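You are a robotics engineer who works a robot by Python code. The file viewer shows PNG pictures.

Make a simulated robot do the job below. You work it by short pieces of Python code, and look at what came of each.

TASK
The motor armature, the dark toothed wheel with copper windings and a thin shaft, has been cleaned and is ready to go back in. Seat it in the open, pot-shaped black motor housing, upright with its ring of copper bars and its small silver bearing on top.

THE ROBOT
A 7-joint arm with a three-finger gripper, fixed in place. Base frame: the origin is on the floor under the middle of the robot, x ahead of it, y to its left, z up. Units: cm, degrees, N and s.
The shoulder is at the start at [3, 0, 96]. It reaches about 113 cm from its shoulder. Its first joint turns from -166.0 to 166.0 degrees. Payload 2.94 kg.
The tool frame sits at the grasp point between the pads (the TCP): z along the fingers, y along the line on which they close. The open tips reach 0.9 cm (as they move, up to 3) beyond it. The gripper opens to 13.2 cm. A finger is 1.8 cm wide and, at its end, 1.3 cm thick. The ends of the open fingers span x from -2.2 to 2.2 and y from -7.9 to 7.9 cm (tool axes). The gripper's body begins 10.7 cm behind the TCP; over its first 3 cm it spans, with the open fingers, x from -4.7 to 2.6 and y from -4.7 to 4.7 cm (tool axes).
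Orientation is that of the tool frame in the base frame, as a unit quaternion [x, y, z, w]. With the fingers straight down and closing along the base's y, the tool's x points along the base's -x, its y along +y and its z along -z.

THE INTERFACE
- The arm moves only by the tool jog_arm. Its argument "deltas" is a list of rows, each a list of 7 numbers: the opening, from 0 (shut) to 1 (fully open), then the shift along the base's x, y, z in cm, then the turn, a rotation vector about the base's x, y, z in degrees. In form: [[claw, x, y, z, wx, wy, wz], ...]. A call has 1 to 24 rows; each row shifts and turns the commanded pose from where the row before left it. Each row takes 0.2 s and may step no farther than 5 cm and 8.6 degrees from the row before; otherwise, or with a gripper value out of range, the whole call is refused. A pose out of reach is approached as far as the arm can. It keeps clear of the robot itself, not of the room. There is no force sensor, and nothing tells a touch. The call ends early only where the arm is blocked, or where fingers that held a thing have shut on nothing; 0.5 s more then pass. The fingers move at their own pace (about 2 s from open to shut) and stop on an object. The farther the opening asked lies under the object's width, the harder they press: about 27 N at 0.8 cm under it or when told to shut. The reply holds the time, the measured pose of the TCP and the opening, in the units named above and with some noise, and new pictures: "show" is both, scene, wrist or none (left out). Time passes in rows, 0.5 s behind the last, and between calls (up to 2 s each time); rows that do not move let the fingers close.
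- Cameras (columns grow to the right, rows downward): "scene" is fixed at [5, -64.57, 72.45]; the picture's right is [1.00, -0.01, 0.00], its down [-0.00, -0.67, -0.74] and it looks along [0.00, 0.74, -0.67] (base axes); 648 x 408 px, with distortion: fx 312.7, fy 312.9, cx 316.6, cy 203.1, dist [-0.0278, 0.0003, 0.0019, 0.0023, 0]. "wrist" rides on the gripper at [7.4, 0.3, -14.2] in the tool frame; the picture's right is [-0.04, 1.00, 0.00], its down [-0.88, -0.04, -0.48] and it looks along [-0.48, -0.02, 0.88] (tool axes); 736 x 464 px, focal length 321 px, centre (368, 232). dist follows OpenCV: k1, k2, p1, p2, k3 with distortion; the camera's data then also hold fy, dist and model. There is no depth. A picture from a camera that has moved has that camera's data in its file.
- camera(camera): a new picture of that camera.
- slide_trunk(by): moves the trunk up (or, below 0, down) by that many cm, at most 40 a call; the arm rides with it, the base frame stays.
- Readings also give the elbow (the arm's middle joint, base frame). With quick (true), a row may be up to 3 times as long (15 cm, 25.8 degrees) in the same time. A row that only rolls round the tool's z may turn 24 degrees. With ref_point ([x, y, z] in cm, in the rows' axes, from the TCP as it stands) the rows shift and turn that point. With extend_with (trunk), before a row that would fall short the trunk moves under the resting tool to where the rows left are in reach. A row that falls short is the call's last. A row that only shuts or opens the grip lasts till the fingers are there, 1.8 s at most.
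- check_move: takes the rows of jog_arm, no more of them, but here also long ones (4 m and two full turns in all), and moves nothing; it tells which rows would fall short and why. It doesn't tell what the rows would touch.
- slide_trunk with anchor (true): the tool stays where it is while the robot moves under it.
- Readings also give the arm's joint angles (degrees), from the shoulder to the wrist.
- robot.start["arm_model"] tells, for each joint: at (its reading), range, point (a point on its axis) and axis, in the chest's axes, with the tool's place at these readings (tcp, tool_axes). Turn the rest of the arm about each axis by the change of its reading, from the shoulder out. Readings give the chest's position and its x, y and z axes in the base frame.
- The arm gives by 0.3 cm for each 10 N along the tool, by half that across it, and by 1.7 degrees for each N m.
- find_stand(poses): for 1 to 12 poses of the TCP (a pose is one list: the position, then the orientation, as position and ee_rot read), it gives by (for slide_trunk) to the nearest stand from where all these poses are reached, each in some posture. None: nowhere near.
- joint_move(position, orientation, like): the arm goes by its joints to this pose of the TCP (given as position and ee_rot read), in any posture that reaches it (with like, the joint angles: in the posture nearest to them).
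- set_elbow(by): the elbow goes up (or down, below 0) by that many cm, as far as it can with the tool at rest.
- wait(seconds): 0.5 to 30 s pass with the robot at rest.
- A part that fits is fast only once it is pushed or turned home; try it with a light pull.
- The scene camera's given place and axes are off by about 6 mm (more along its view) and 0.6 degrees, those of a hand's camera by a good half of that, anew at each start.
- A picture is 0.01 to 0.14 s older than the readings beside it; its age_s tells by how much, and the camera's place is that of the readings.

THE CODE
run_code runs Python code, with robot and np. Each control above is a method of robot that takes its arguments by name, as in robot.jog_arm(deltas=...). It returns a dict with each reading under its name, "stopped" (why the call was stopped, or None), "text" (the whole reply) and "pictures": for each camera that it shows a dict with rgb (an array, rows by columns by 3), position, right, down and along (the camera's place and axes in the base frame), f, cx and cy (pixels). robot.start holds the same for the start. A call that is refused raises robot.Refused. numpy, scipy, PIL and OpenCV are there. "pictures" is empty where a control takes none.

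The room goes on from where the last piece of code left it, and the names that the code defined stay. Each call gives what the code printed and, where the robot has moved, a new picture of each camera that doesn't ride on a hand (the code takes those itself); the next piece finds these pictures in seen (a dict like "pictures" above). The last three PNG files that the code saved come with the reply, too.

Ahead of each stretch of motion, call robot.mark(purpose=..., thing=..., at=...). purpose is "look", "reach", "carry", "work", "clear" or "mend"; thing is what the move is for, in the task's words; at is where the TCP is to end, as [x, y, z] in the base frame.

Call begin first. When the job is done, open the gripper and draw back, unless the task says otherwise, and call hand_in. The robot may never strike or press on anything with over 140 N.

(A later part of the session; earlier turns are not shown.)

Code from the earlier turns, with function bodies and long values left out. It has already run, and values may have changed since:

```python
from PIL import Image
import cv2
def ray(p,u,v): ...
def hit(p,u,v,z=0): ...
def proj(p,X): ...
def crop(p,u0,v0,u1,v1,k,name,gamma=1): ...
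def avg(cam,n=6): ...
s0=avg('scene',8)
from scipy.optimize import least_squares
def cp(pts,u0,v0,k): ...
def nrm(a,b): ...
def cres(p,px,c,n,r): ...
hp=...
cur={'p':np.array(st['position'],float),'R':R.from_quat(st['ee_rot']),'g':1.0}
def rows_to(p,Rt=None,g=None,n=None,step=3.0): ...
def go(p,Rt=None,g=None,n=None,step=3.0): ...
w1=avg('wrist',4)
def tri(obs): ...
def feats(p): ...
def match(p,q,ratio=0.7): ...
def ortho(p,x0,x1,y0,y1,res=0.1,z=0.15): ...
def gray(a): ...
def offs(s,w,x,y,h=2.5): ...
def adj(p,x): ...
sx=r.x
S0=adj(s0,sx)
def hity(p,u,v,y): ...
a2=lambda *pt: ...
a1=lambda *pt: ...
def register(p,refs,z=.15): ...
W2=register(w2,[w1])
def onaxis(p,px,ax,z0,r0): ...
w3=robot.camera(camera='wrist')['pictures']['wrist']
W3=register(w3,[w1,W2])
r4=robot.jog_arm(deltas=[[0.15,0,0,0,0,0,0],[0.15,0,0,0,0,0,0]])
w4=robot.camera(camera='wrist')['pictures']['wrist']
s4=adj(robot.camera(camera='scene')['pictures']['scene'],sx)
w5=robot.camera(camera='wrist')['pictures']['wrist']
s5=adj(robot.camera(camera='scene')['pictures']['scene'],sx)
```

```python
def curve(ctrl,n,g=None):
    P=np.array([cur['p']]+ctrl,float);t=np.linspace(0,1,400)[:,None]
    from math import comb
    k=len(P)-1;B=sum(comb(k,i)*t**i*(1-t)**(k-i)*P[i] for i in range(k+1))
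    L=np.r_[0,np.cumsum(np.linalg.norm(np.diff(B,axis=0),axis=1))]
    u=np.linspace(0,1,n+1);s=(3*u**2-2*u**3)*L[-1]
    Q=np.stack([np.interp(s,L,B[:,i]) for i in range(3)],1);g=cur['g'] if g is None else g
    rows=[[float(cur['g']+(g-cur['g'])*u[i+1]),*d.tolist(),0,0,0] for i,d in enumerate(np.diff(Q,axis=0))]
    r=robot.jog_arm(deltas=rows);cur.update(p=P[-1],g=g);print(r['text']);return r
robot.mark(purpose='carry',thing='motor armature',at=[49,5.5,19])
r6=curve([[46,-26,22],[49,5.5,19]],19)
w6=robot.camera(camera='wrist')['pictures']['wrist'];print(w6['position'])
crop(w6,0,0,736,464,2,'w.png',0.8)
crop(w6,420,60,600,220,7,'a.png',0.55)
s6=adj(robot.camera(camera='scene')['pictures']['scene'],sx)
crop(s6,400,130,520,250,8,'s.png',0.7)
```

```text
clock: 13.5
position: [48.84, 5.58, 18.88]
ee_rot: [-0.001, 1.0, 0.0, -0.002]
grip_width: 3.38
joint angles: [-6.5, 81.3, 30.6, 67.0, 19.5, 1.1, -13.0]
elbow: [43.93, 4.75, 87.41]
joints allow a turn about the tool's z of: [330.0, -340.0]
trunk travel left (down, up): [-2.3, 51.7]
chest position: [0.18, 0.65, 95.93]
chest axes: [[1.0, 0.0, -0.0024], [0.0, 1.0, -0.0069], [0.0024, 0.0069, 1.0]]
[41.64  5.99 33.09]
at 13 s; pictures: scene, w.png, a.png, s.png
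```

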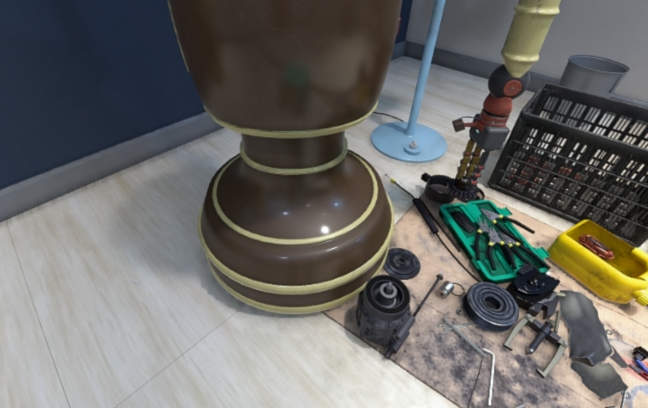

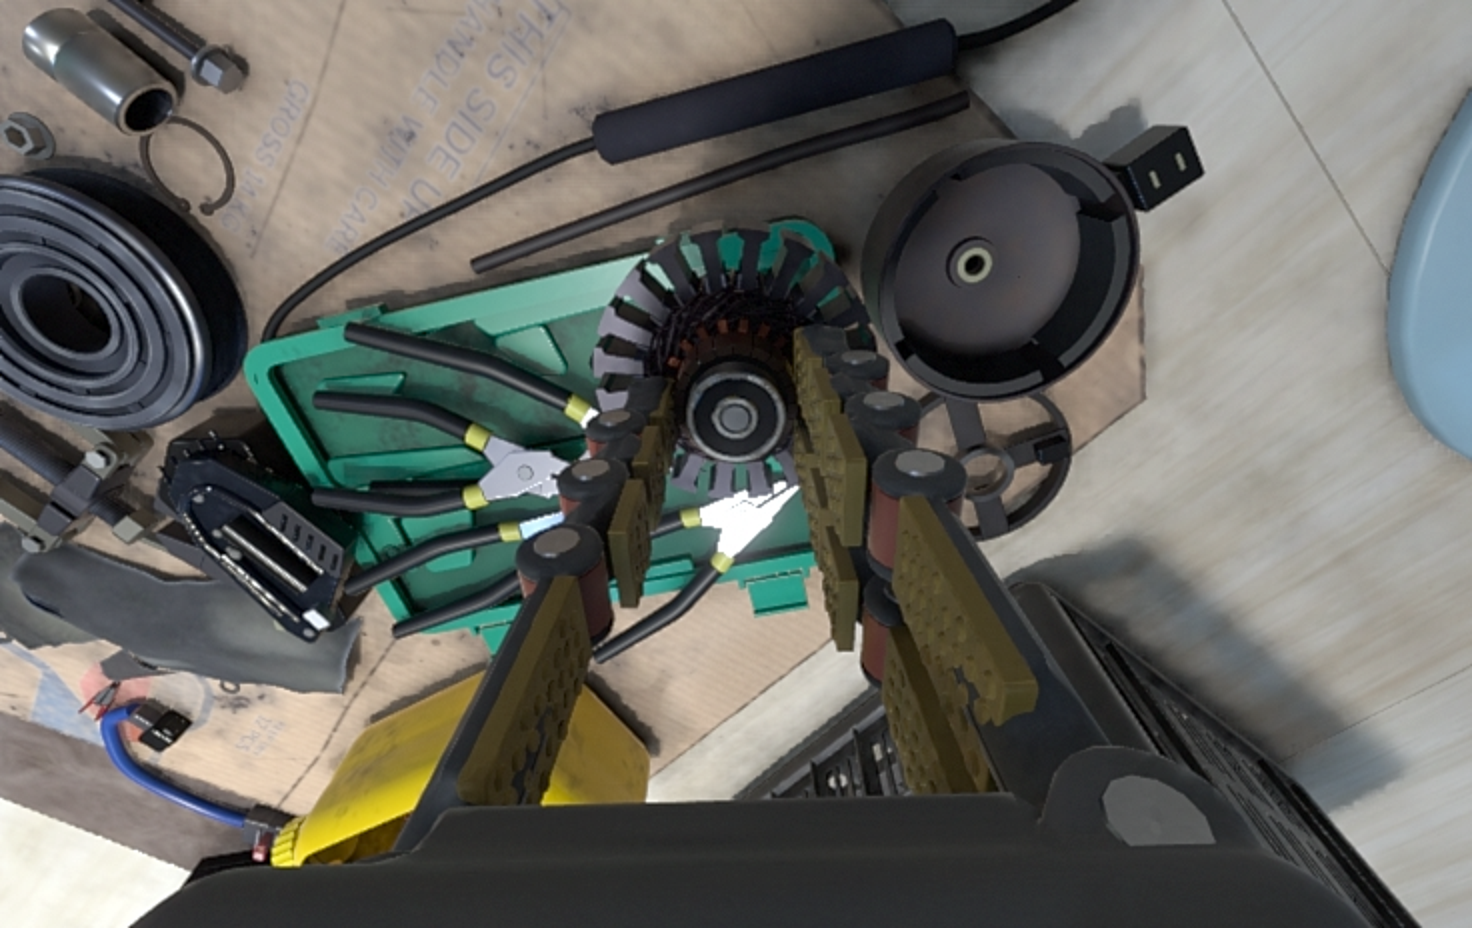

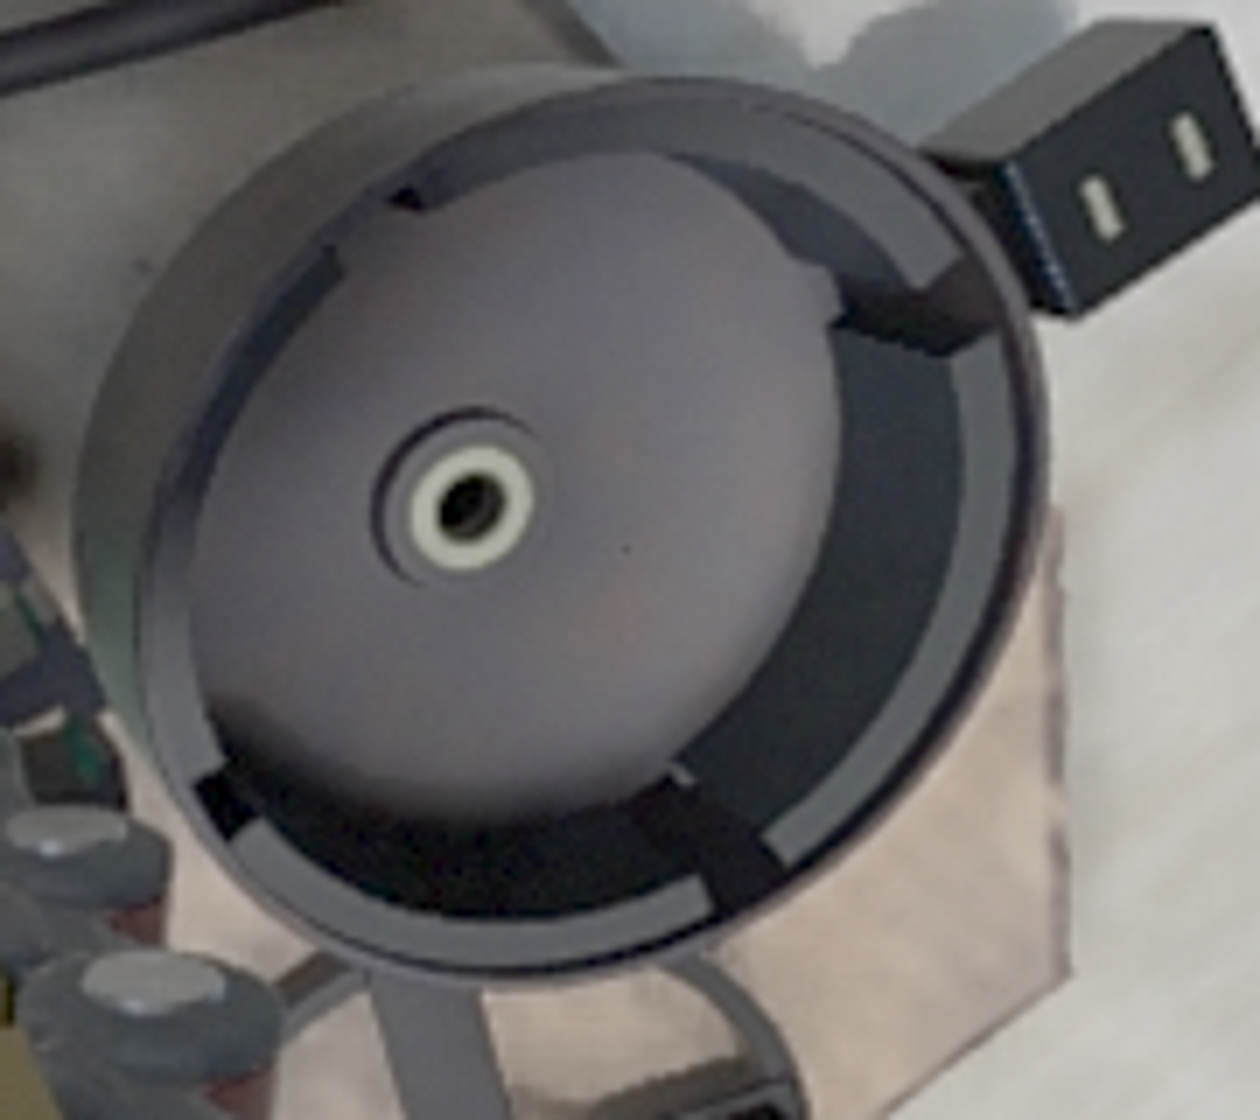

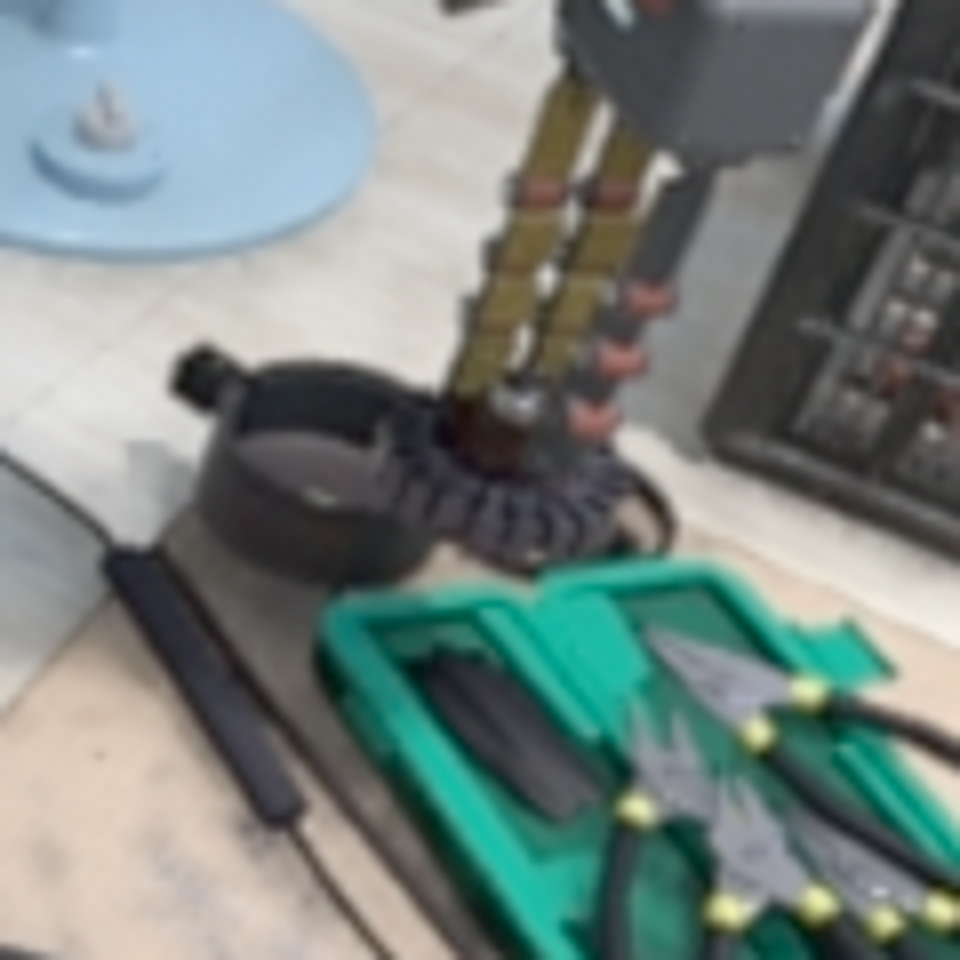

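```python
c6=lambda pts:cp(pts,420,60,7)
rim6=c6([(680,75),(800,95),(900,145),(980,222),(1030,320),(1050,430),(1040,550),(1000,670),(935,780),(850,865),(740,938),(620,980),(510,989),(400,972),(290,920),(200,835),(150,735),(135,630),(150,510),(195,400),(260,300),(360,198),(460,132),(570,88)])
bot6=c6([(75,540),(85,450),(120,350),(175,260),(250,180),(340,117),(85,630),(110,700)])
mag6=c6([(952,360),(963,450),(955,550),(920,655),(860,750),(765,838),(697,876),(600,908),(500,920),(400,905),(320,870),(262,822),(222,762),(195,680),(190,590),(920,288),(870,225),(790,172),(700,151),(600,153),(500,177),(428,210),(345,270),(280,345),(225,440)])
magb6=c6([(832,330),(842,420),(830,520),(795,610),(740,695),(675,758)])
bush6=c6([(471,507)])[0]
N=nrm(0,0)
def f(x,p=w6):
    C=lambda z:np.array([x[0],x[1],z])
    return np.r_[cres(p,rim6,C(x[2]),N,x[3]),cres(p,bot6,C(.2),N,x[3]),cres(p,mag6,C(x[4]),N,x[5]),cres(p,magb6,C(x[6]),N,x[5]),(hit(p,*bush6,x[7])[:2]-x[:2])*2]
r=least_squares(f,[49,18.5,5,5.2,4.5,4.5,1,1]);print(r.x,r.cost,np.abs(r.fun).max());H6=r.x
print({k:v for k,v in w6.items() if k!='rgb'})
# armature in camera frame
def tocam(p,X): X=np.array(X)-p['position'];return np.array([X@p['right'],X@p['down'],X@p['along']])
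def fromcam(p,c): return p['position']+c[0]*p['right']+c[1]*p['down']+c[2]*p['along']
W4=register(w4,[w1,W2,W3])
top=hit(W4,*cp([(588,495)],250,110,5)[0],8.3);print(top,hit(W3,*cp([(598,495)],250,110,5)[0],8.3))
wp5=cp([(238,575),(238,520),(250,485),(280,412),(302,388),(348,325),(375,305),(440,258),(477,242),(553,226),(595,225),(674,232),(712,243),(778,275),(812,303),(862,358),(888,388),(925,455),(940,500)],250,70,5)
r=least_squares(lambda x:cres(W4,wp5,np.array([x[0],x[1],5.2]),N,x[2]),[30,-40,4.2]);print(r.x,r.cost);whl=np.r_[r.x[:2],5.2]
topc=tocam(W4,top);whlc=tocam(W4,whl);tipc=tocam(W4,[30.32,-40.35,.15])
print(fromcam(w6,topc),fromcam(w6,whlc),fromcam(w6,tipc))
print((proj(s6,[fromcam(w6,topc),fromcam(w6,whlc),fromcam(w6,tipc)])-[400,130]+.5)*8)
crop(w6,250,70,490,310,5,'a.png',0.7)
crop(s6,435,165,495,220,18,'s.png',0.55);crop(s0,435,165,495,220,18,'s0.png',0.55)
```

```text
[48.422 17.448  4.88   5.537  4.286  4.8    1.071  0.429] 0.04433512475607446 0.08442919660533388
{'position': array([41.64,  5.99, 33.09]), 'right': array([ 0.043,  0.999, -0.001]), 'down': array([ 0.88 , -0.038,  0.473]), 'along': array([ 0.472, -0.021, -0.881]), 'f': 320.9, 'cx': 368.0, 'cy': 232.0, 'age_s': 0.036}
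reg 1348 [ 0.01   0.095 -0.005 -0.054  0.086 -0.02 ]
[ 30.299 -40.409   8.3  ] [ 30.305 -40.329   8.3  ]
[ 30.347 -40.369   4.284] 0.017813069485202577
[48.542  5.638 17.595] [48.591  5.675 14.494] [48.564  5.69   9.444]
[[533.439 387.438]
 [507.309 453.546]
 [464.781 555.836]]
at 13 s; pictures: a.png, s.png, s0.png
```

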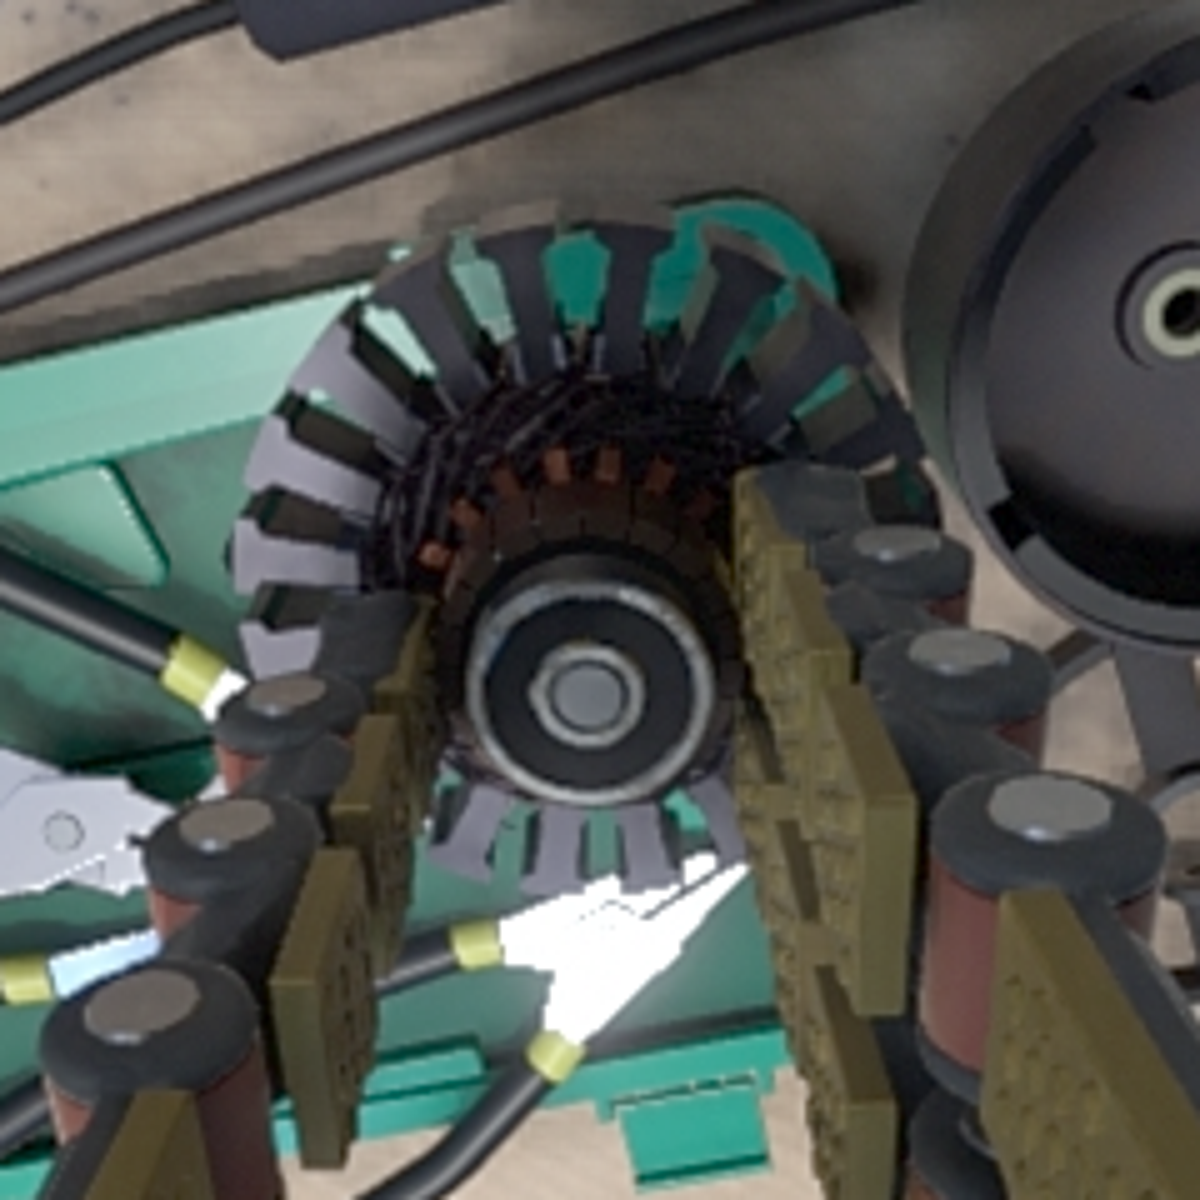

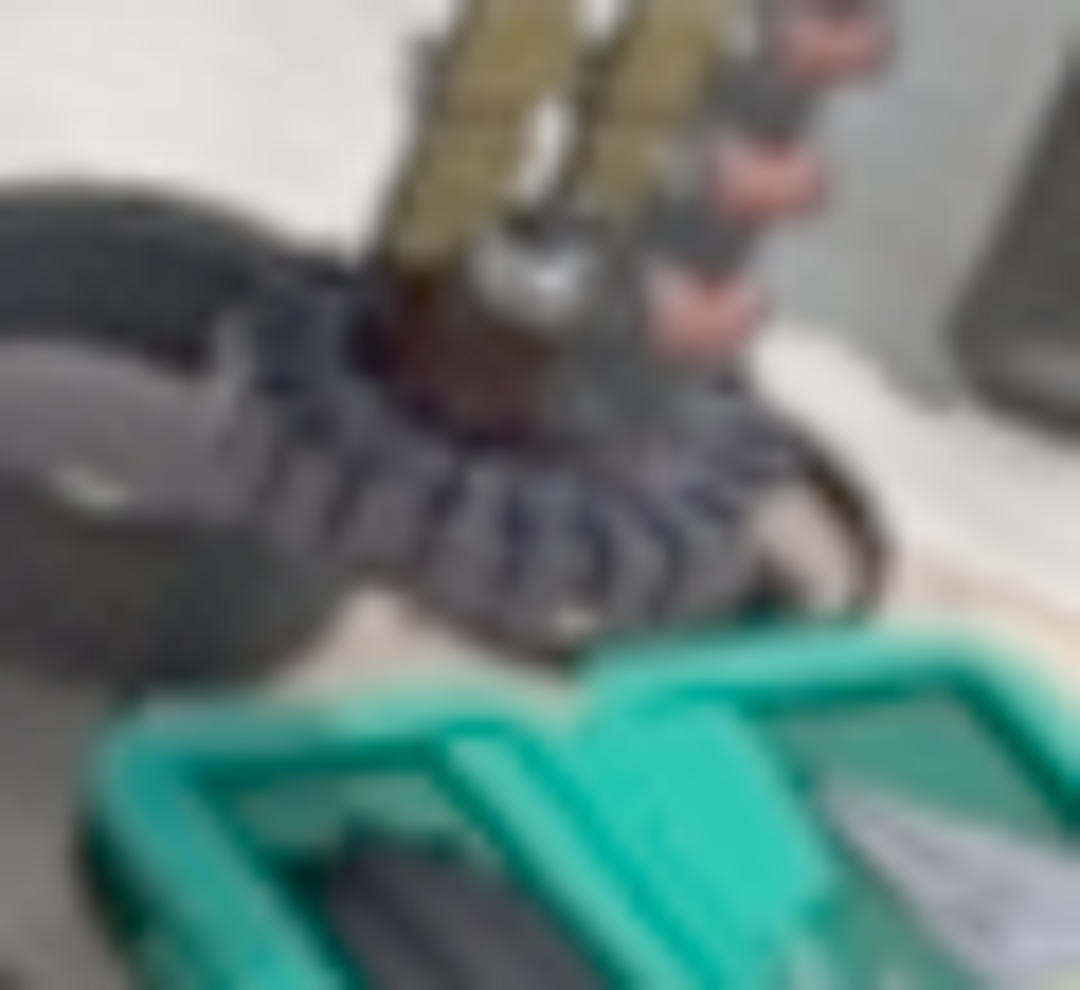

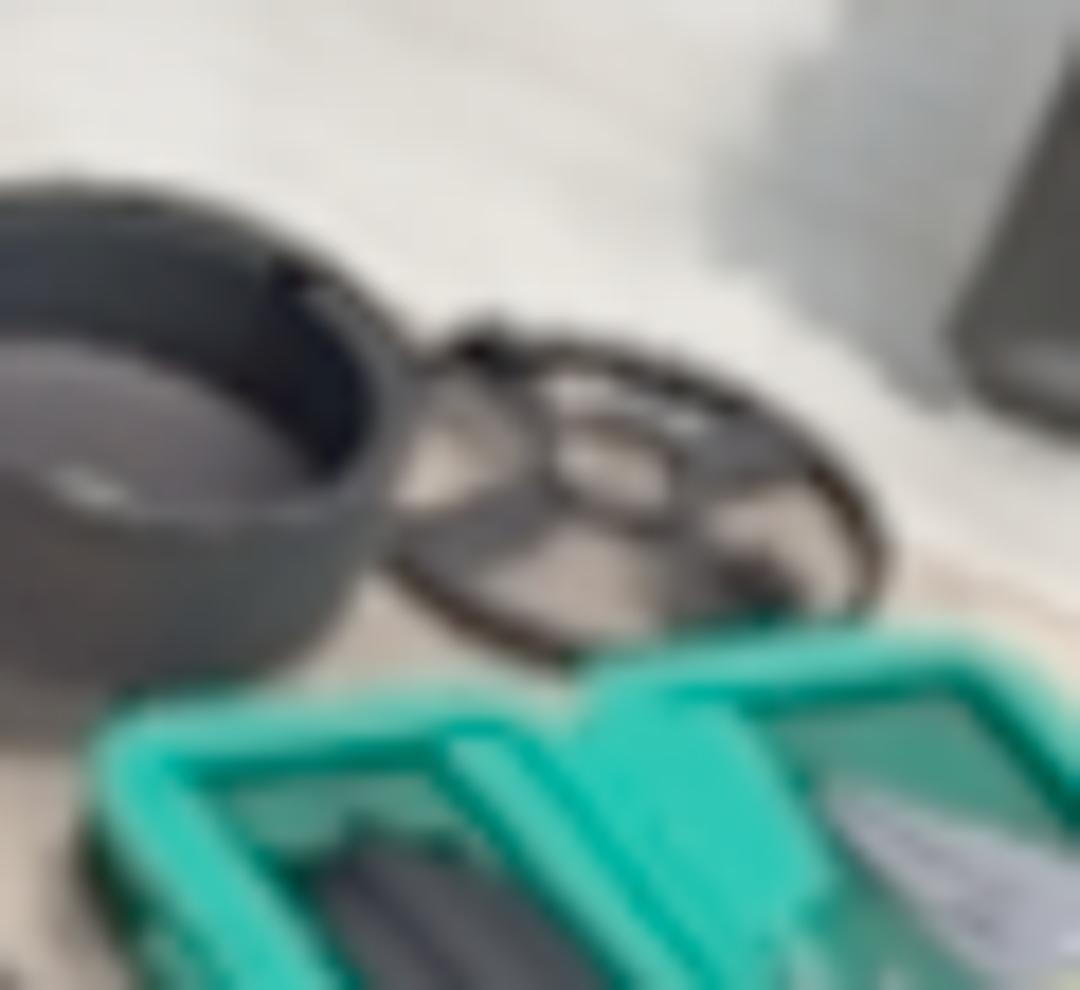

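```python
robot.mark(purpose='carry',thing='motor armature',at=[48.5,16.6,17.5])
r7=curve([[48.5,15.5,19.2],[48.5,16.6,17.5]],7)
w7=robot.camera(camera='wrist')['pictures']['wrist'];print(w7['position'],w7['along'])
crop(w7,0,0,736,464,2,'w.png',0.8)
crop(w7,280,50,470,210,7,'a.png',0.55)
s7=adj(robot.camera(camera='scene')['pictures']['scene'],sx)
crop(s7,410,130,490,210,12,'s.png',0.6)
```

```text
clock: 15.9
position: [48.34, 16.61, 17.68]
ee_rot: [-0.001, 1.0, -0.001, -0.002]
grip_width: 3.38
joint angles: [-19.7, 93.2, 9.1, 76.6, 21.1, 1.1, -1.3]
elbow: [43.69, 14.74, 85.83]
joints allow a turn about the tool's z of: [310.0, -350.0]
trunk travel left (down, up): [-2.3, 51.7]
chest position: [0.27, 0.78, 96.02]
chest axes: [[1.0, 0.0, -0.0026], [0.0, 1.0, -0.0079], [0.0026, 0.0079, 1.0]]
[40.83 16.98 31.71] [ 0.47  -0.022 -0.882]
at 16 s; pictures: scene, w.png, a.png, s.png
```

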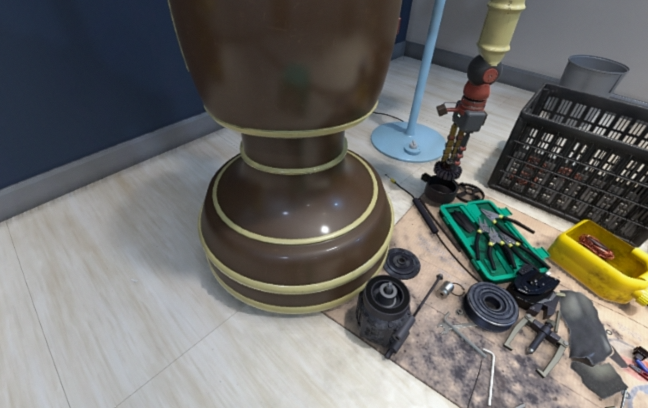

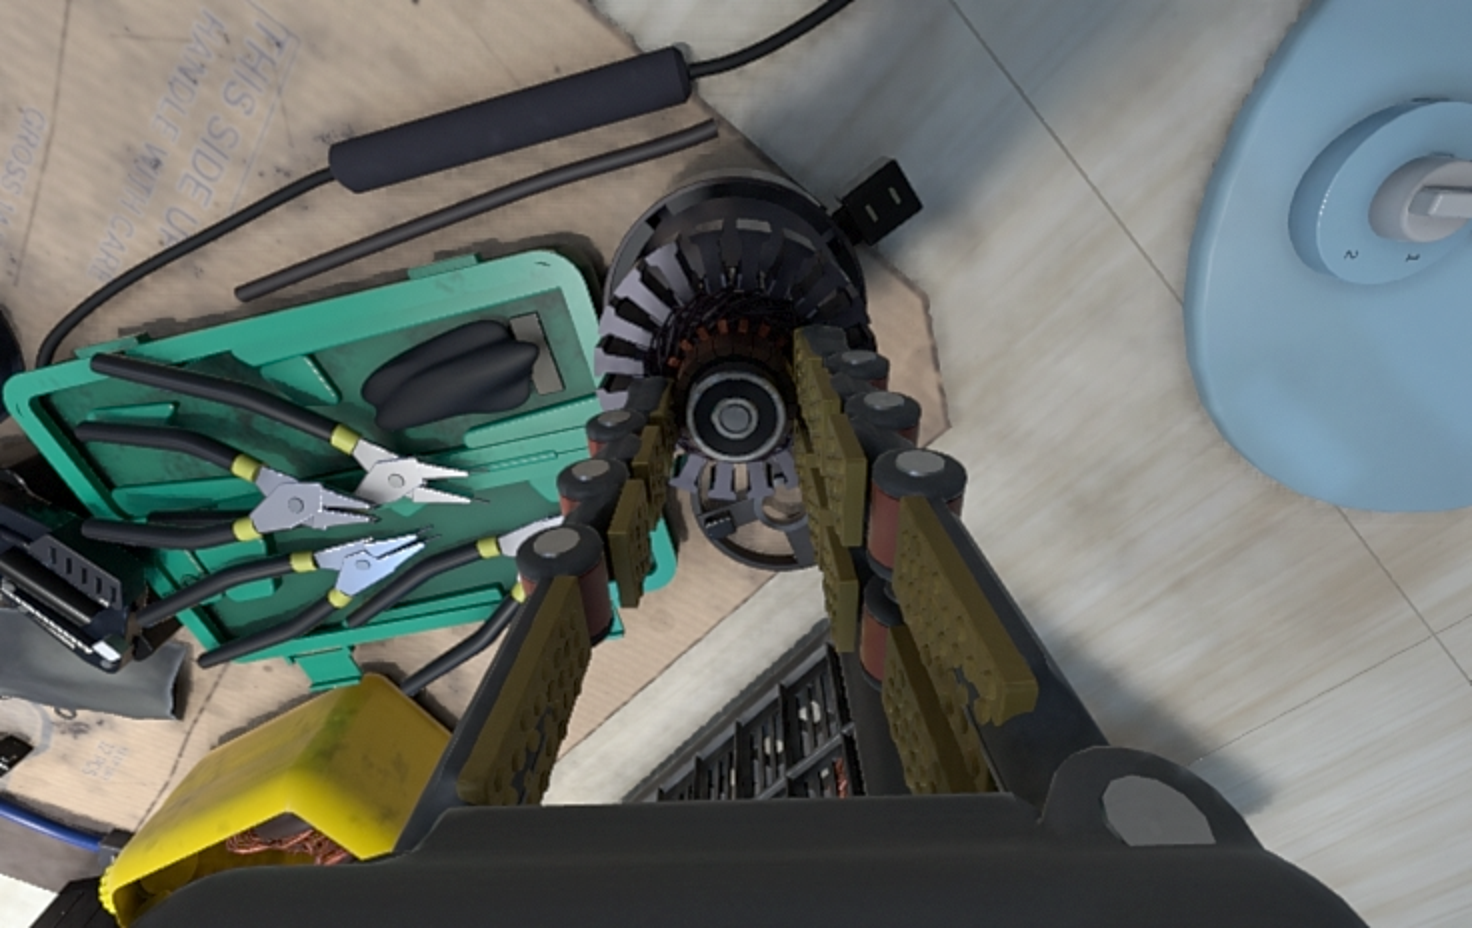

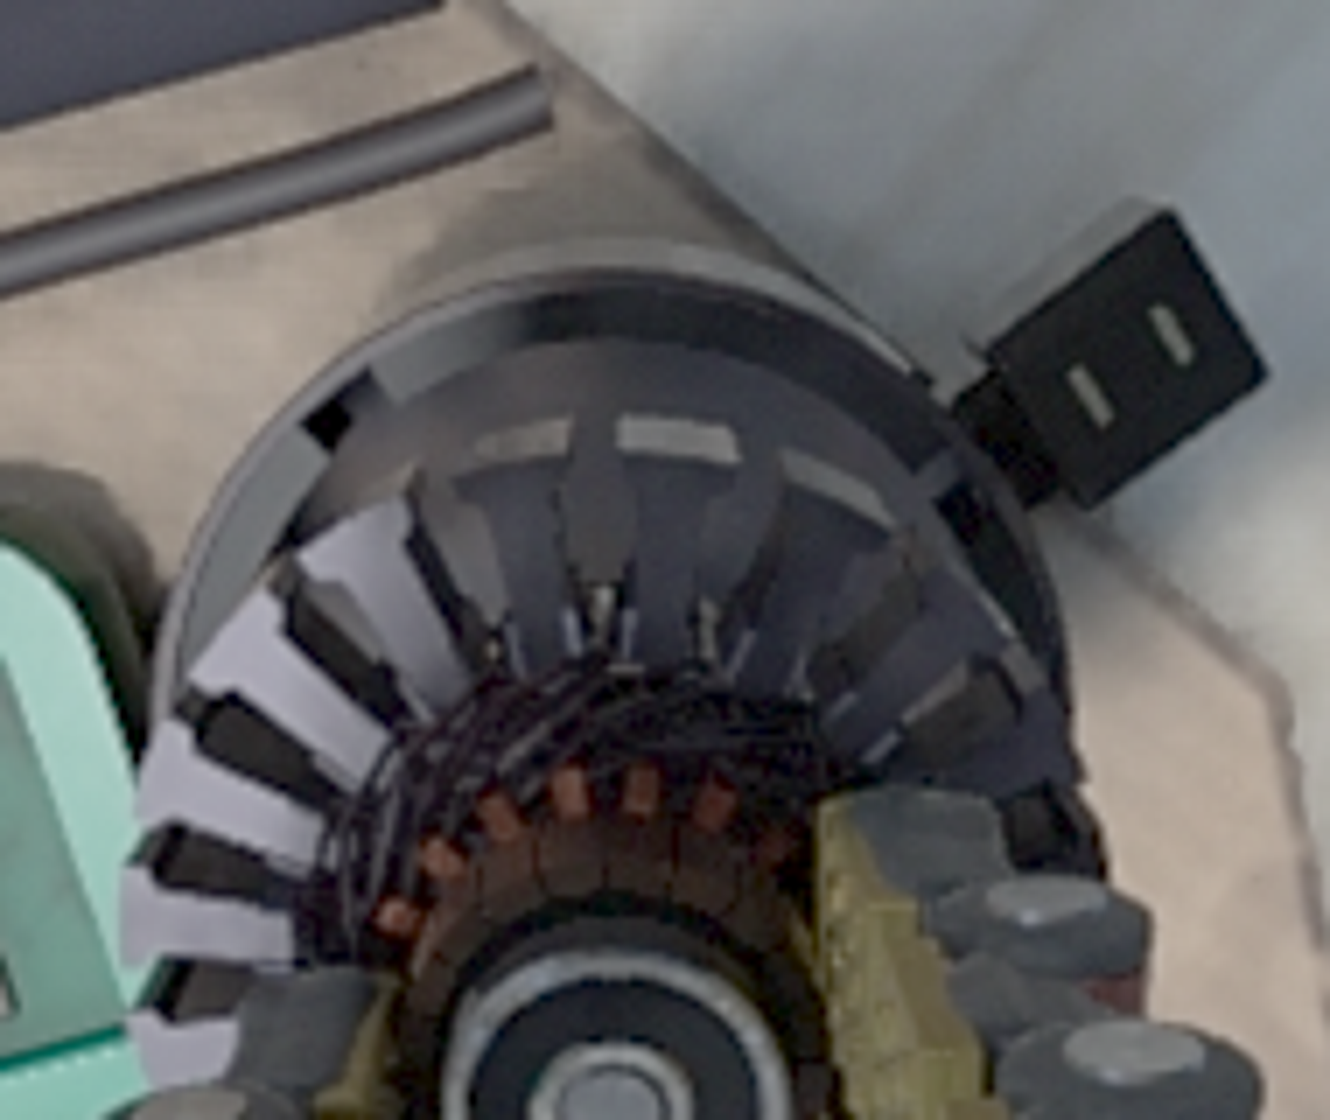

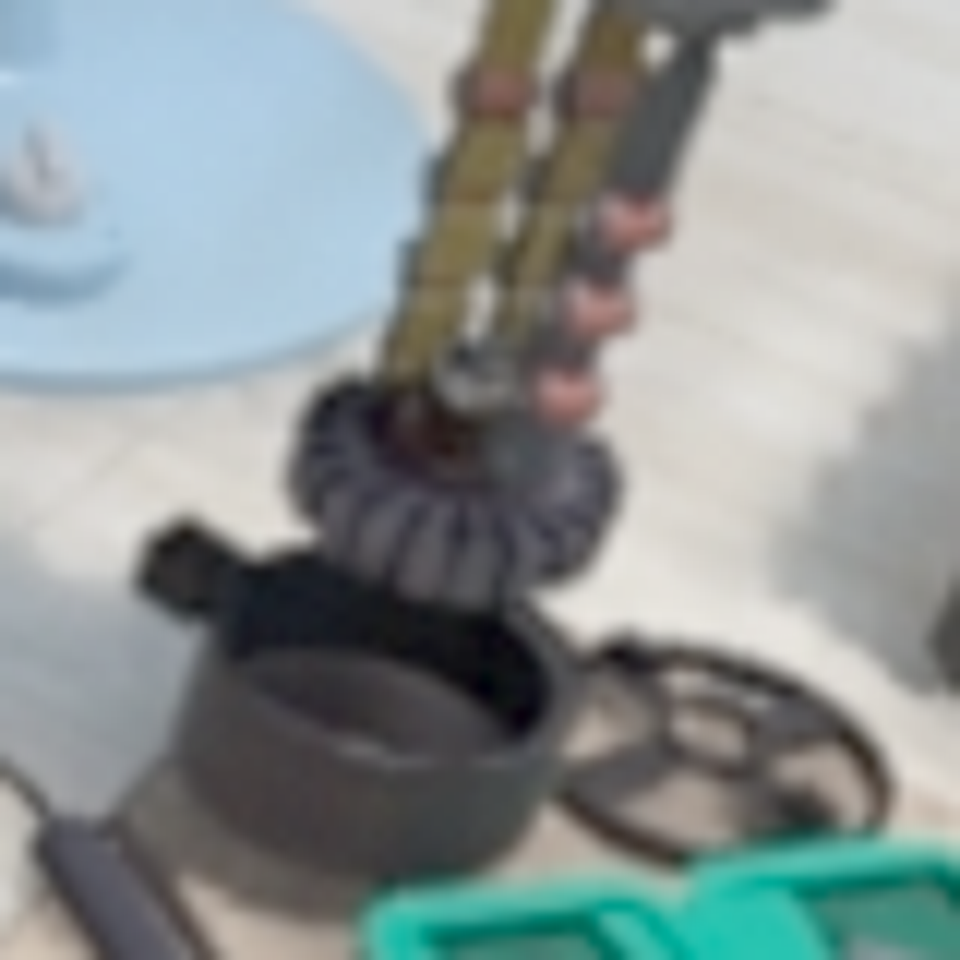

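```python
W7=register(w7,[w6])
c7=lambda pts:cp(pts,280,50,7)
for nm,a,b in[('pin1',(1101,207),(1090,394)),('pin2',(1191,147),(1172,334)),('gap',(428,210),(393,406)),('gap2',(345,270),(333,456)),('gap3',(920,288),(912,477)),('corner',(1058,510),(1278,682))]:
    print(nm,tri([(w6,c6([a])[0]),(W7,c7([b])[0])]),tri([(w6,c6([a])[0]),(w7,c7([b])[0])]))
rim7=c7([(152,680),(165,600),(200,520),(250,448),(320,372),(400,320),(500,280),(600,266),(700,273),(790,300),(870,343),(935,395),(1035,535),(1062,620),(1073,700)])
mag7=c7([(393,406),(450,372),(520,347),(600,338),(700,347),(790,380),(860,425),(912,477),(333,456),(300,500),(272,550)])
def f2(x,q):
    C=lambda z:np.array([x[0],x[1],z]);p=w6
    return np.r_[cres(p,rim6,C(x[2]),N,x[3]),cres(p,bot6,C(x[8]),N,x[3]),cres(p,mag6,C(x[4]),N,x[5]),cres(p,magb6,C(x[6]),N,x[5]),(hit(p,*bush6,x[7])[:2]-x[:2])*2,cres(q,rim7,C(x[2]),N,x[3]),cres(q,mag7,C(x[4]),N,x[5])]
for q in(w7,W7):
    r=least_squares(f2,[48,17,6,5.2,5.5,4.5,2,2,2],args=(q,));print(r.x,r.cost,np.abs(r.fun).max());H=r.x
    print(fromcam(q,topc),fromcam(q,whlc),fromcam(q,tipc))
def circ(c,r,n=90):
    t=np.linspace(0,2*np.pi,n);return np.array(c)+np.stack([r*np.cos(t),r*np.sin(t),0*t],1)
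def overlay(p,box,k,name,curves,gamma=.6):
    crop(p,*box,k,name,gamma);im=np.array(Image.open(name))
    for X,col in curves:
        for u,v in (proj(p,X)-box[:2]+.5)*k-.5: cv2.circle(im,(int(round(u)),int(round(v))),2,col,-1)
    Image.fromarray(im).save(name)
def hc(H): return [(circ([*H[:2],H[2]],H[3]),(255,0,0)),(circ([*H[:2],H[4]],H[5]),(255,255,0)),(circ([*H[:2],H[7]],.8,20),(0,255,255)),(circ([*H[:2],H[8]],H[3]),(255,0,255))]
def ac(q): return [(circ(fromcam(q,whlc),4.27),(0,255,0)),(circ(fromcam(q,topc),1.32,30),(0,255,0)),(np.linspace(fromcam(q,topc),fromcam(q,tipc),17),(0,128,255))]
overlay(W7,(280,50,470,210),7,'a.png',hc(H)+ac(W7))
overlay(s7,(410,130,490,210),12,'s.png',hc(H)+ac(W7))
```

```text
reg 96 [ 0.271  0.093  0.018 -0.02  -0.056  0.058]
pin1 (array([44.31, 21.91,  6.18]), [0.0, 0.0]) (array([44.15, 21.8 ,  6.32]), [0.15, 0.15])
pin2 (array([43.75, 22.75,  6.15]), [0.0, 0.0]) (array([43.59, 22.63,  6.29]), [0.15, 0.15])
gap (array([44.05, 14.49,  6.34]), [0.04, 0.04]) (array([43.88, 14.43,  6.48]), [0.11, 0.11])
gap2 (array([44.62, 13.76,  5.95]), [0.0, 0.0]) (array([44.45, 13.7 ,  6.11]), [0.16, 0.16])
gap3 (array([45.04, 20.01,  6.38]), [0.0, 0.0]) (array([44.87, 19.91,  6.52]), [0.15, 0.15])
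corner (array([48.89, 25.84,  0.28]), [0.03, 0.03]) (array([48.72, 25.73,  0.4 ]), [0.12, 0.12])
[47.839 16.579  6.979  5.181  6.444  4.484  3.435  2.991  3.163] 0.37008914845384155 0.1780059885576062
[47.697 16.606 16.2  ] [47.739 16.64  13.1  ] [47.701 16.652  8.05 ]
[47.966 16.67   6.787  5.165  6.253  4.463  3.266  2.641  2.452] 0.04819387444261962 0.08041042502236095
[47.984 16.701 16.225] [48.028 16.734 13.125] [47.996 16.744  8.074]
at 16 s; pictures: a.png, s.png
```

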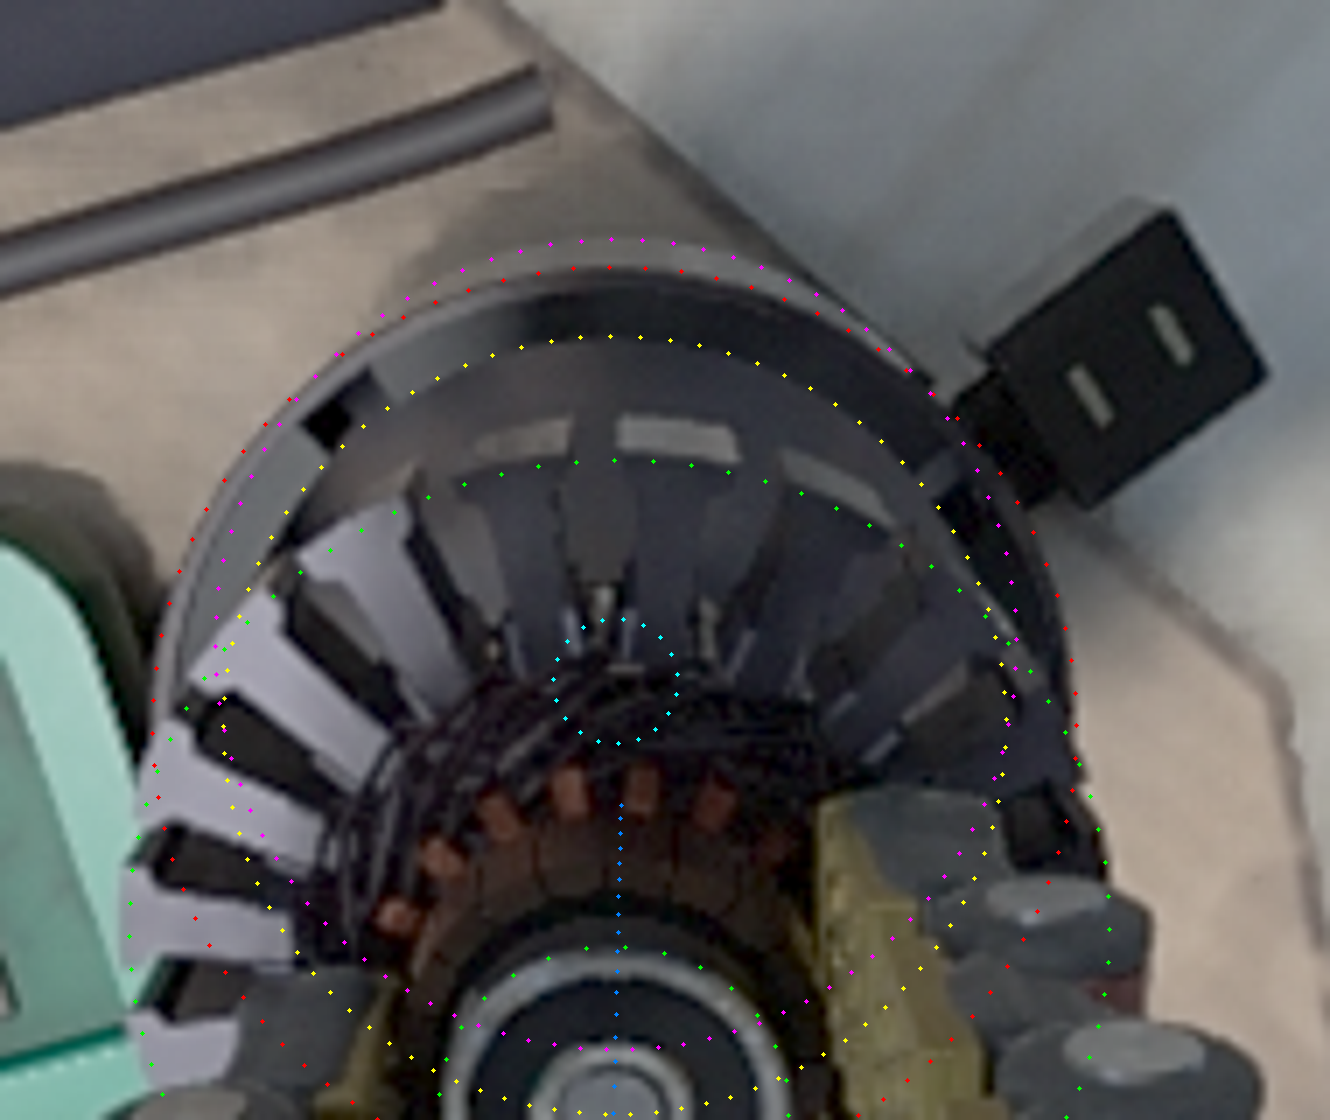

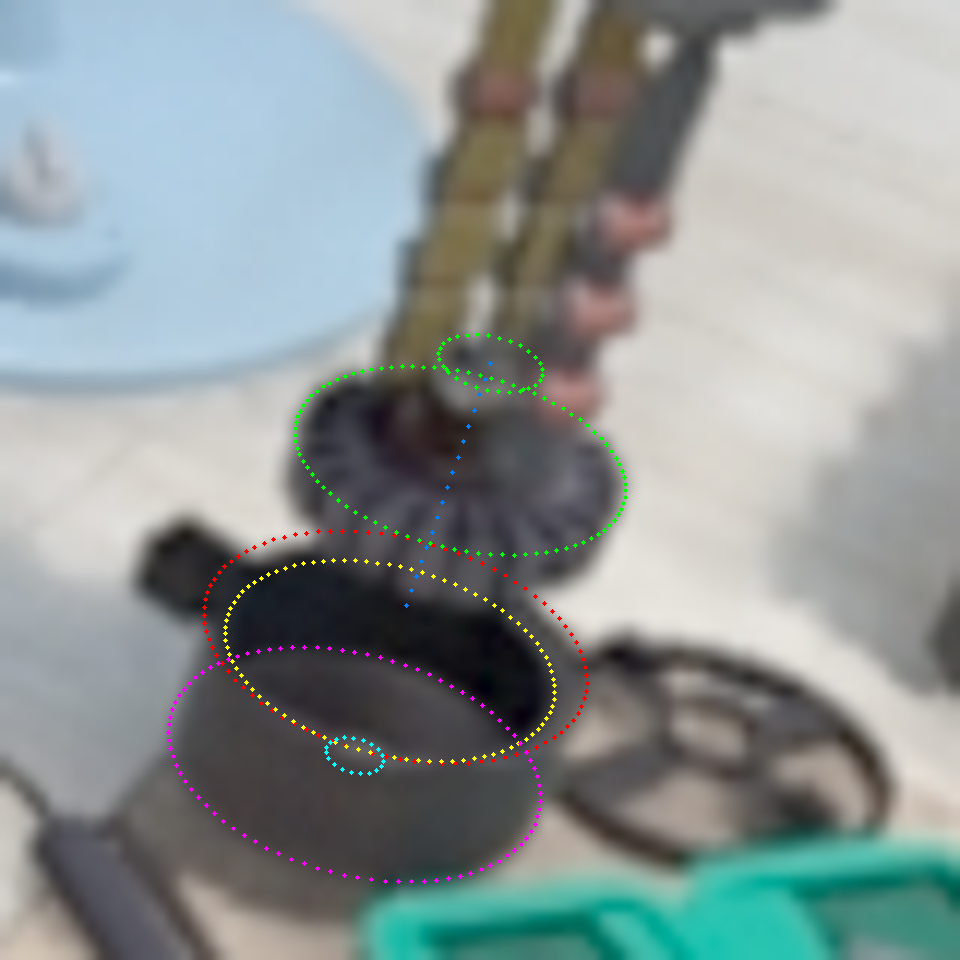

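```python
robot.mark(purpose='carry',thing='motor armature',at=[48.4,16.55,12.8])
r8=go(cur['p']+[-.04,-.06,-4.7],n=7)
w8=robot.camera(camera='wrist')['pictures']['wrist'];print(w8['position'],w8['along'])
W8=register(w8,[w6,W7])
print(fromcam(W8,topc),fromcam(W8,whlc),fromcam(W8,tipc))
overlay(W8,(270,70,490,250),6,'a.png',hc(H)+ac(W8))
crop(W8,270,70,490,250,6,'b.png',.55)
```

```text
clock: 18.4
position: [48.33, 16.58, 12.96]
ee_rot: [-0.001, 1.0, -0.001, -0.001]
grip_width: 3.38
joint angles: [-19.9, 105.6, -3.1, 75.3, 9.4, 2.0, 10.4]
elbow: [42.93, 14.37, 80.95]
joints allow a turn about the tool's z of: [160.0, -200.0]
trunk travel left (down, up): [-2.3, 51.7]
chest position: [0.26, 0.78, 96.02]
chest axes: [[1.0, 0.0, -0.0026], [0.0, 1.0, -0.0079], [0.0026, 0.0079, 1.0]]
[41.   17.02 26.94] [ 0.473 -0.022 -0.881]
reg 309 [ 0.457  0.061  0.031  0.056  0.944 -0.077]
[48.111 16.723 11.367] [48.111 16.76   8.266] [48.004 16.775  3.216]
at 18 s; pictures: scene, a.png, b.png
```

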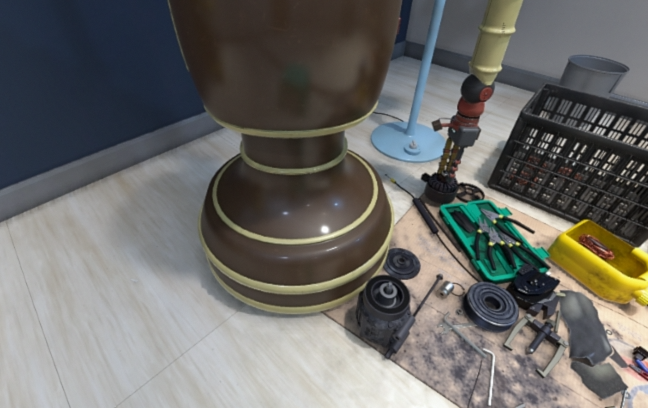

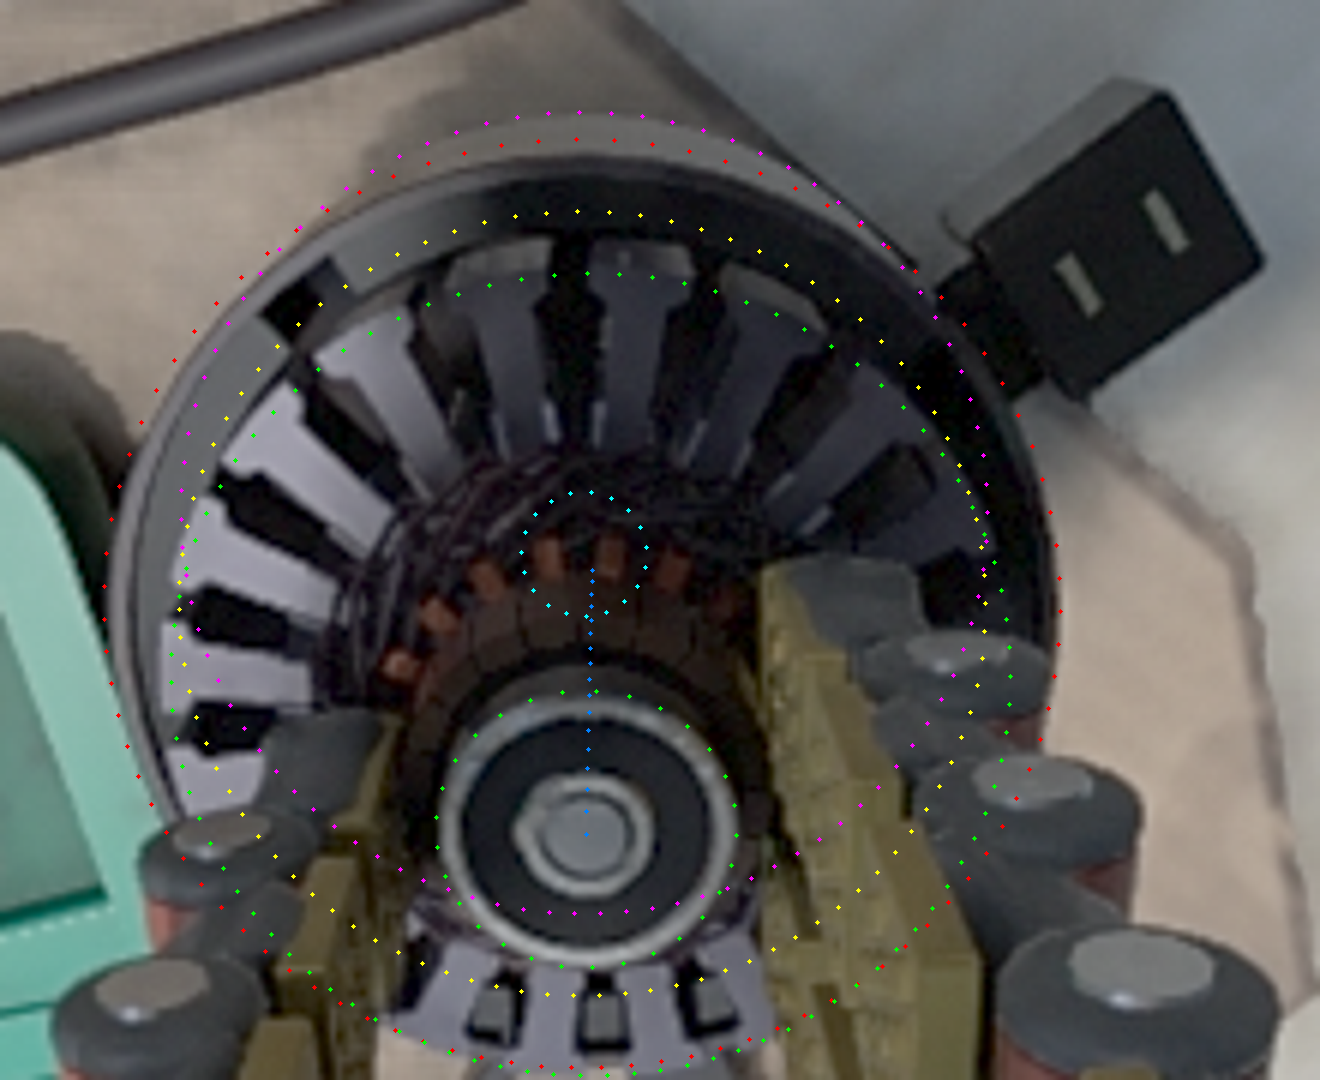

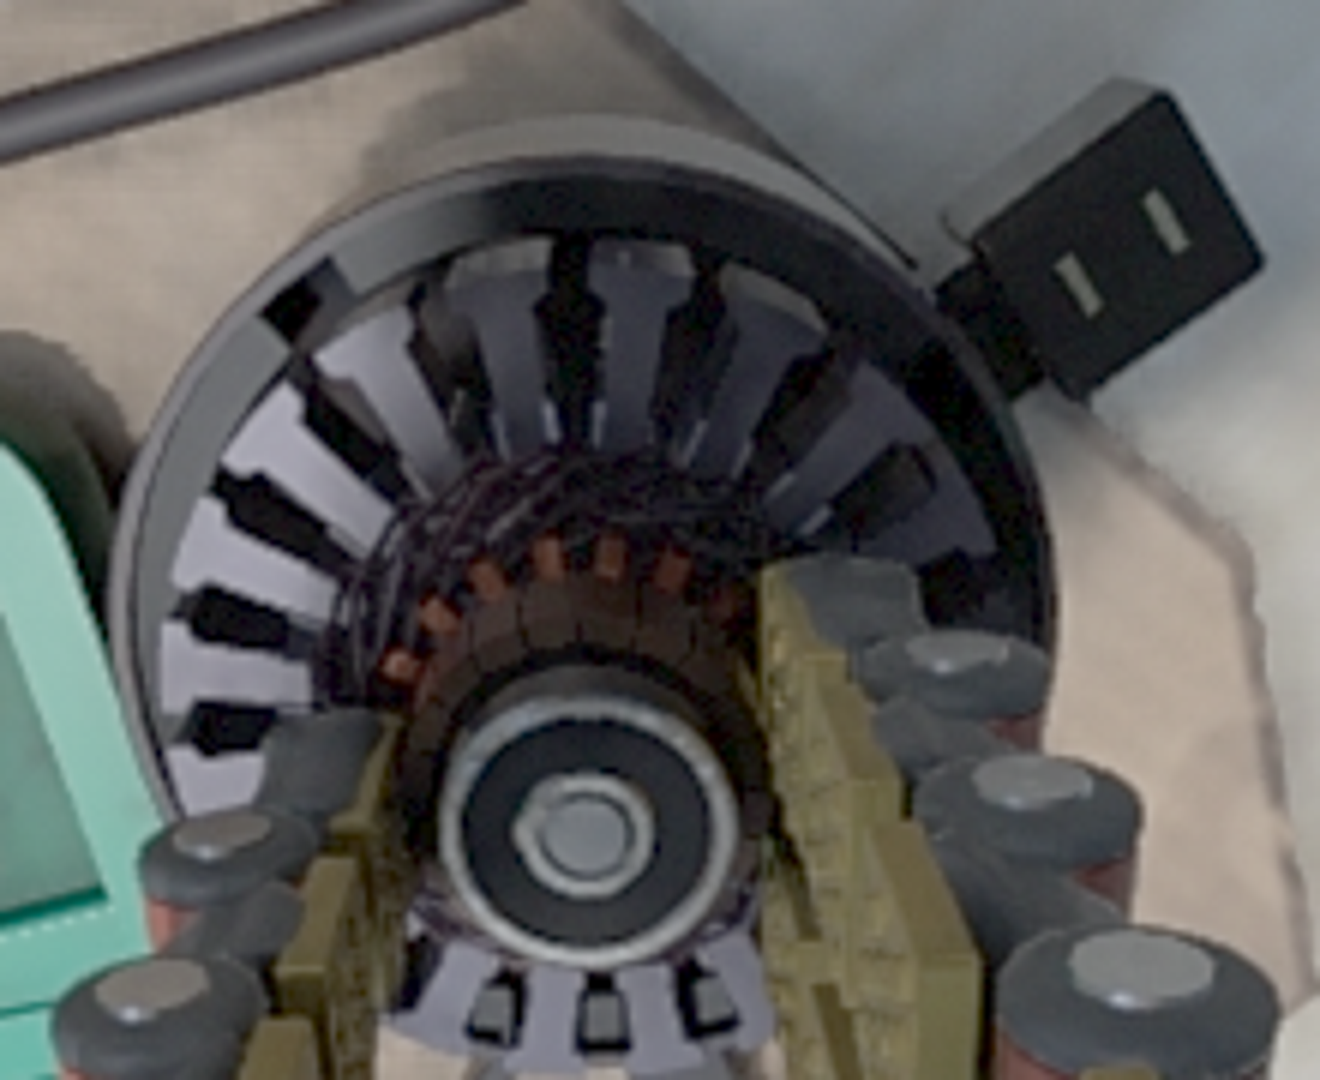

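```python
c8=lambda pts:cp(pts,270,70,6)
rim8=c8([(165,815),(128,720),(110,620),(117,520),(140,440),(185,358),(250,283),(330,222),(420,178),(500,160),(590,154),(680,163),(770,190),(850,232),(915,283),(1018,430),(1047,520),(1057,600),(1050,700)])
PIN=np.array([[44.31,21.91,6.18],[43.75,22.75,6.15]])
def reghouse(p,rim,pins):
    r=least_squares(lambda x:np.r_[cres(adj(p,x),rim,np.array([*H[:2],H[2]]),N,H[3])/.03,((proj(adj(p,x),PIN)-pins)/.4).ravel(),x[:3]/.3,x[3:]/.1],np.zeros(6));print(r.x,r.cost);return adj(p,r.x)
W8=reghouse(w8,rim8,c8([(1079,285),(1166,221)]))
print(H[:2],fromcam(W8,topc),fromcam(W8,whlc),fromcam(W8,tipc))
overlay(W8,(270,70,490,250),6,'a.png',hc(H)+ac(W8)+[(circ(fromcam(W8,whlc)-[0,0,1.9],4.27),(255,255,255))])
```

```text
[-0.008  0.058  0.08  -0.036 -0.018  0.063] 4.590798627648525
[47.966 16.67 ] [47.908 16.712 11.53 ] [47.959 16.744  8.43 ] [47.937 16.751  3.378]
at 18 s; pictures: a.png
```

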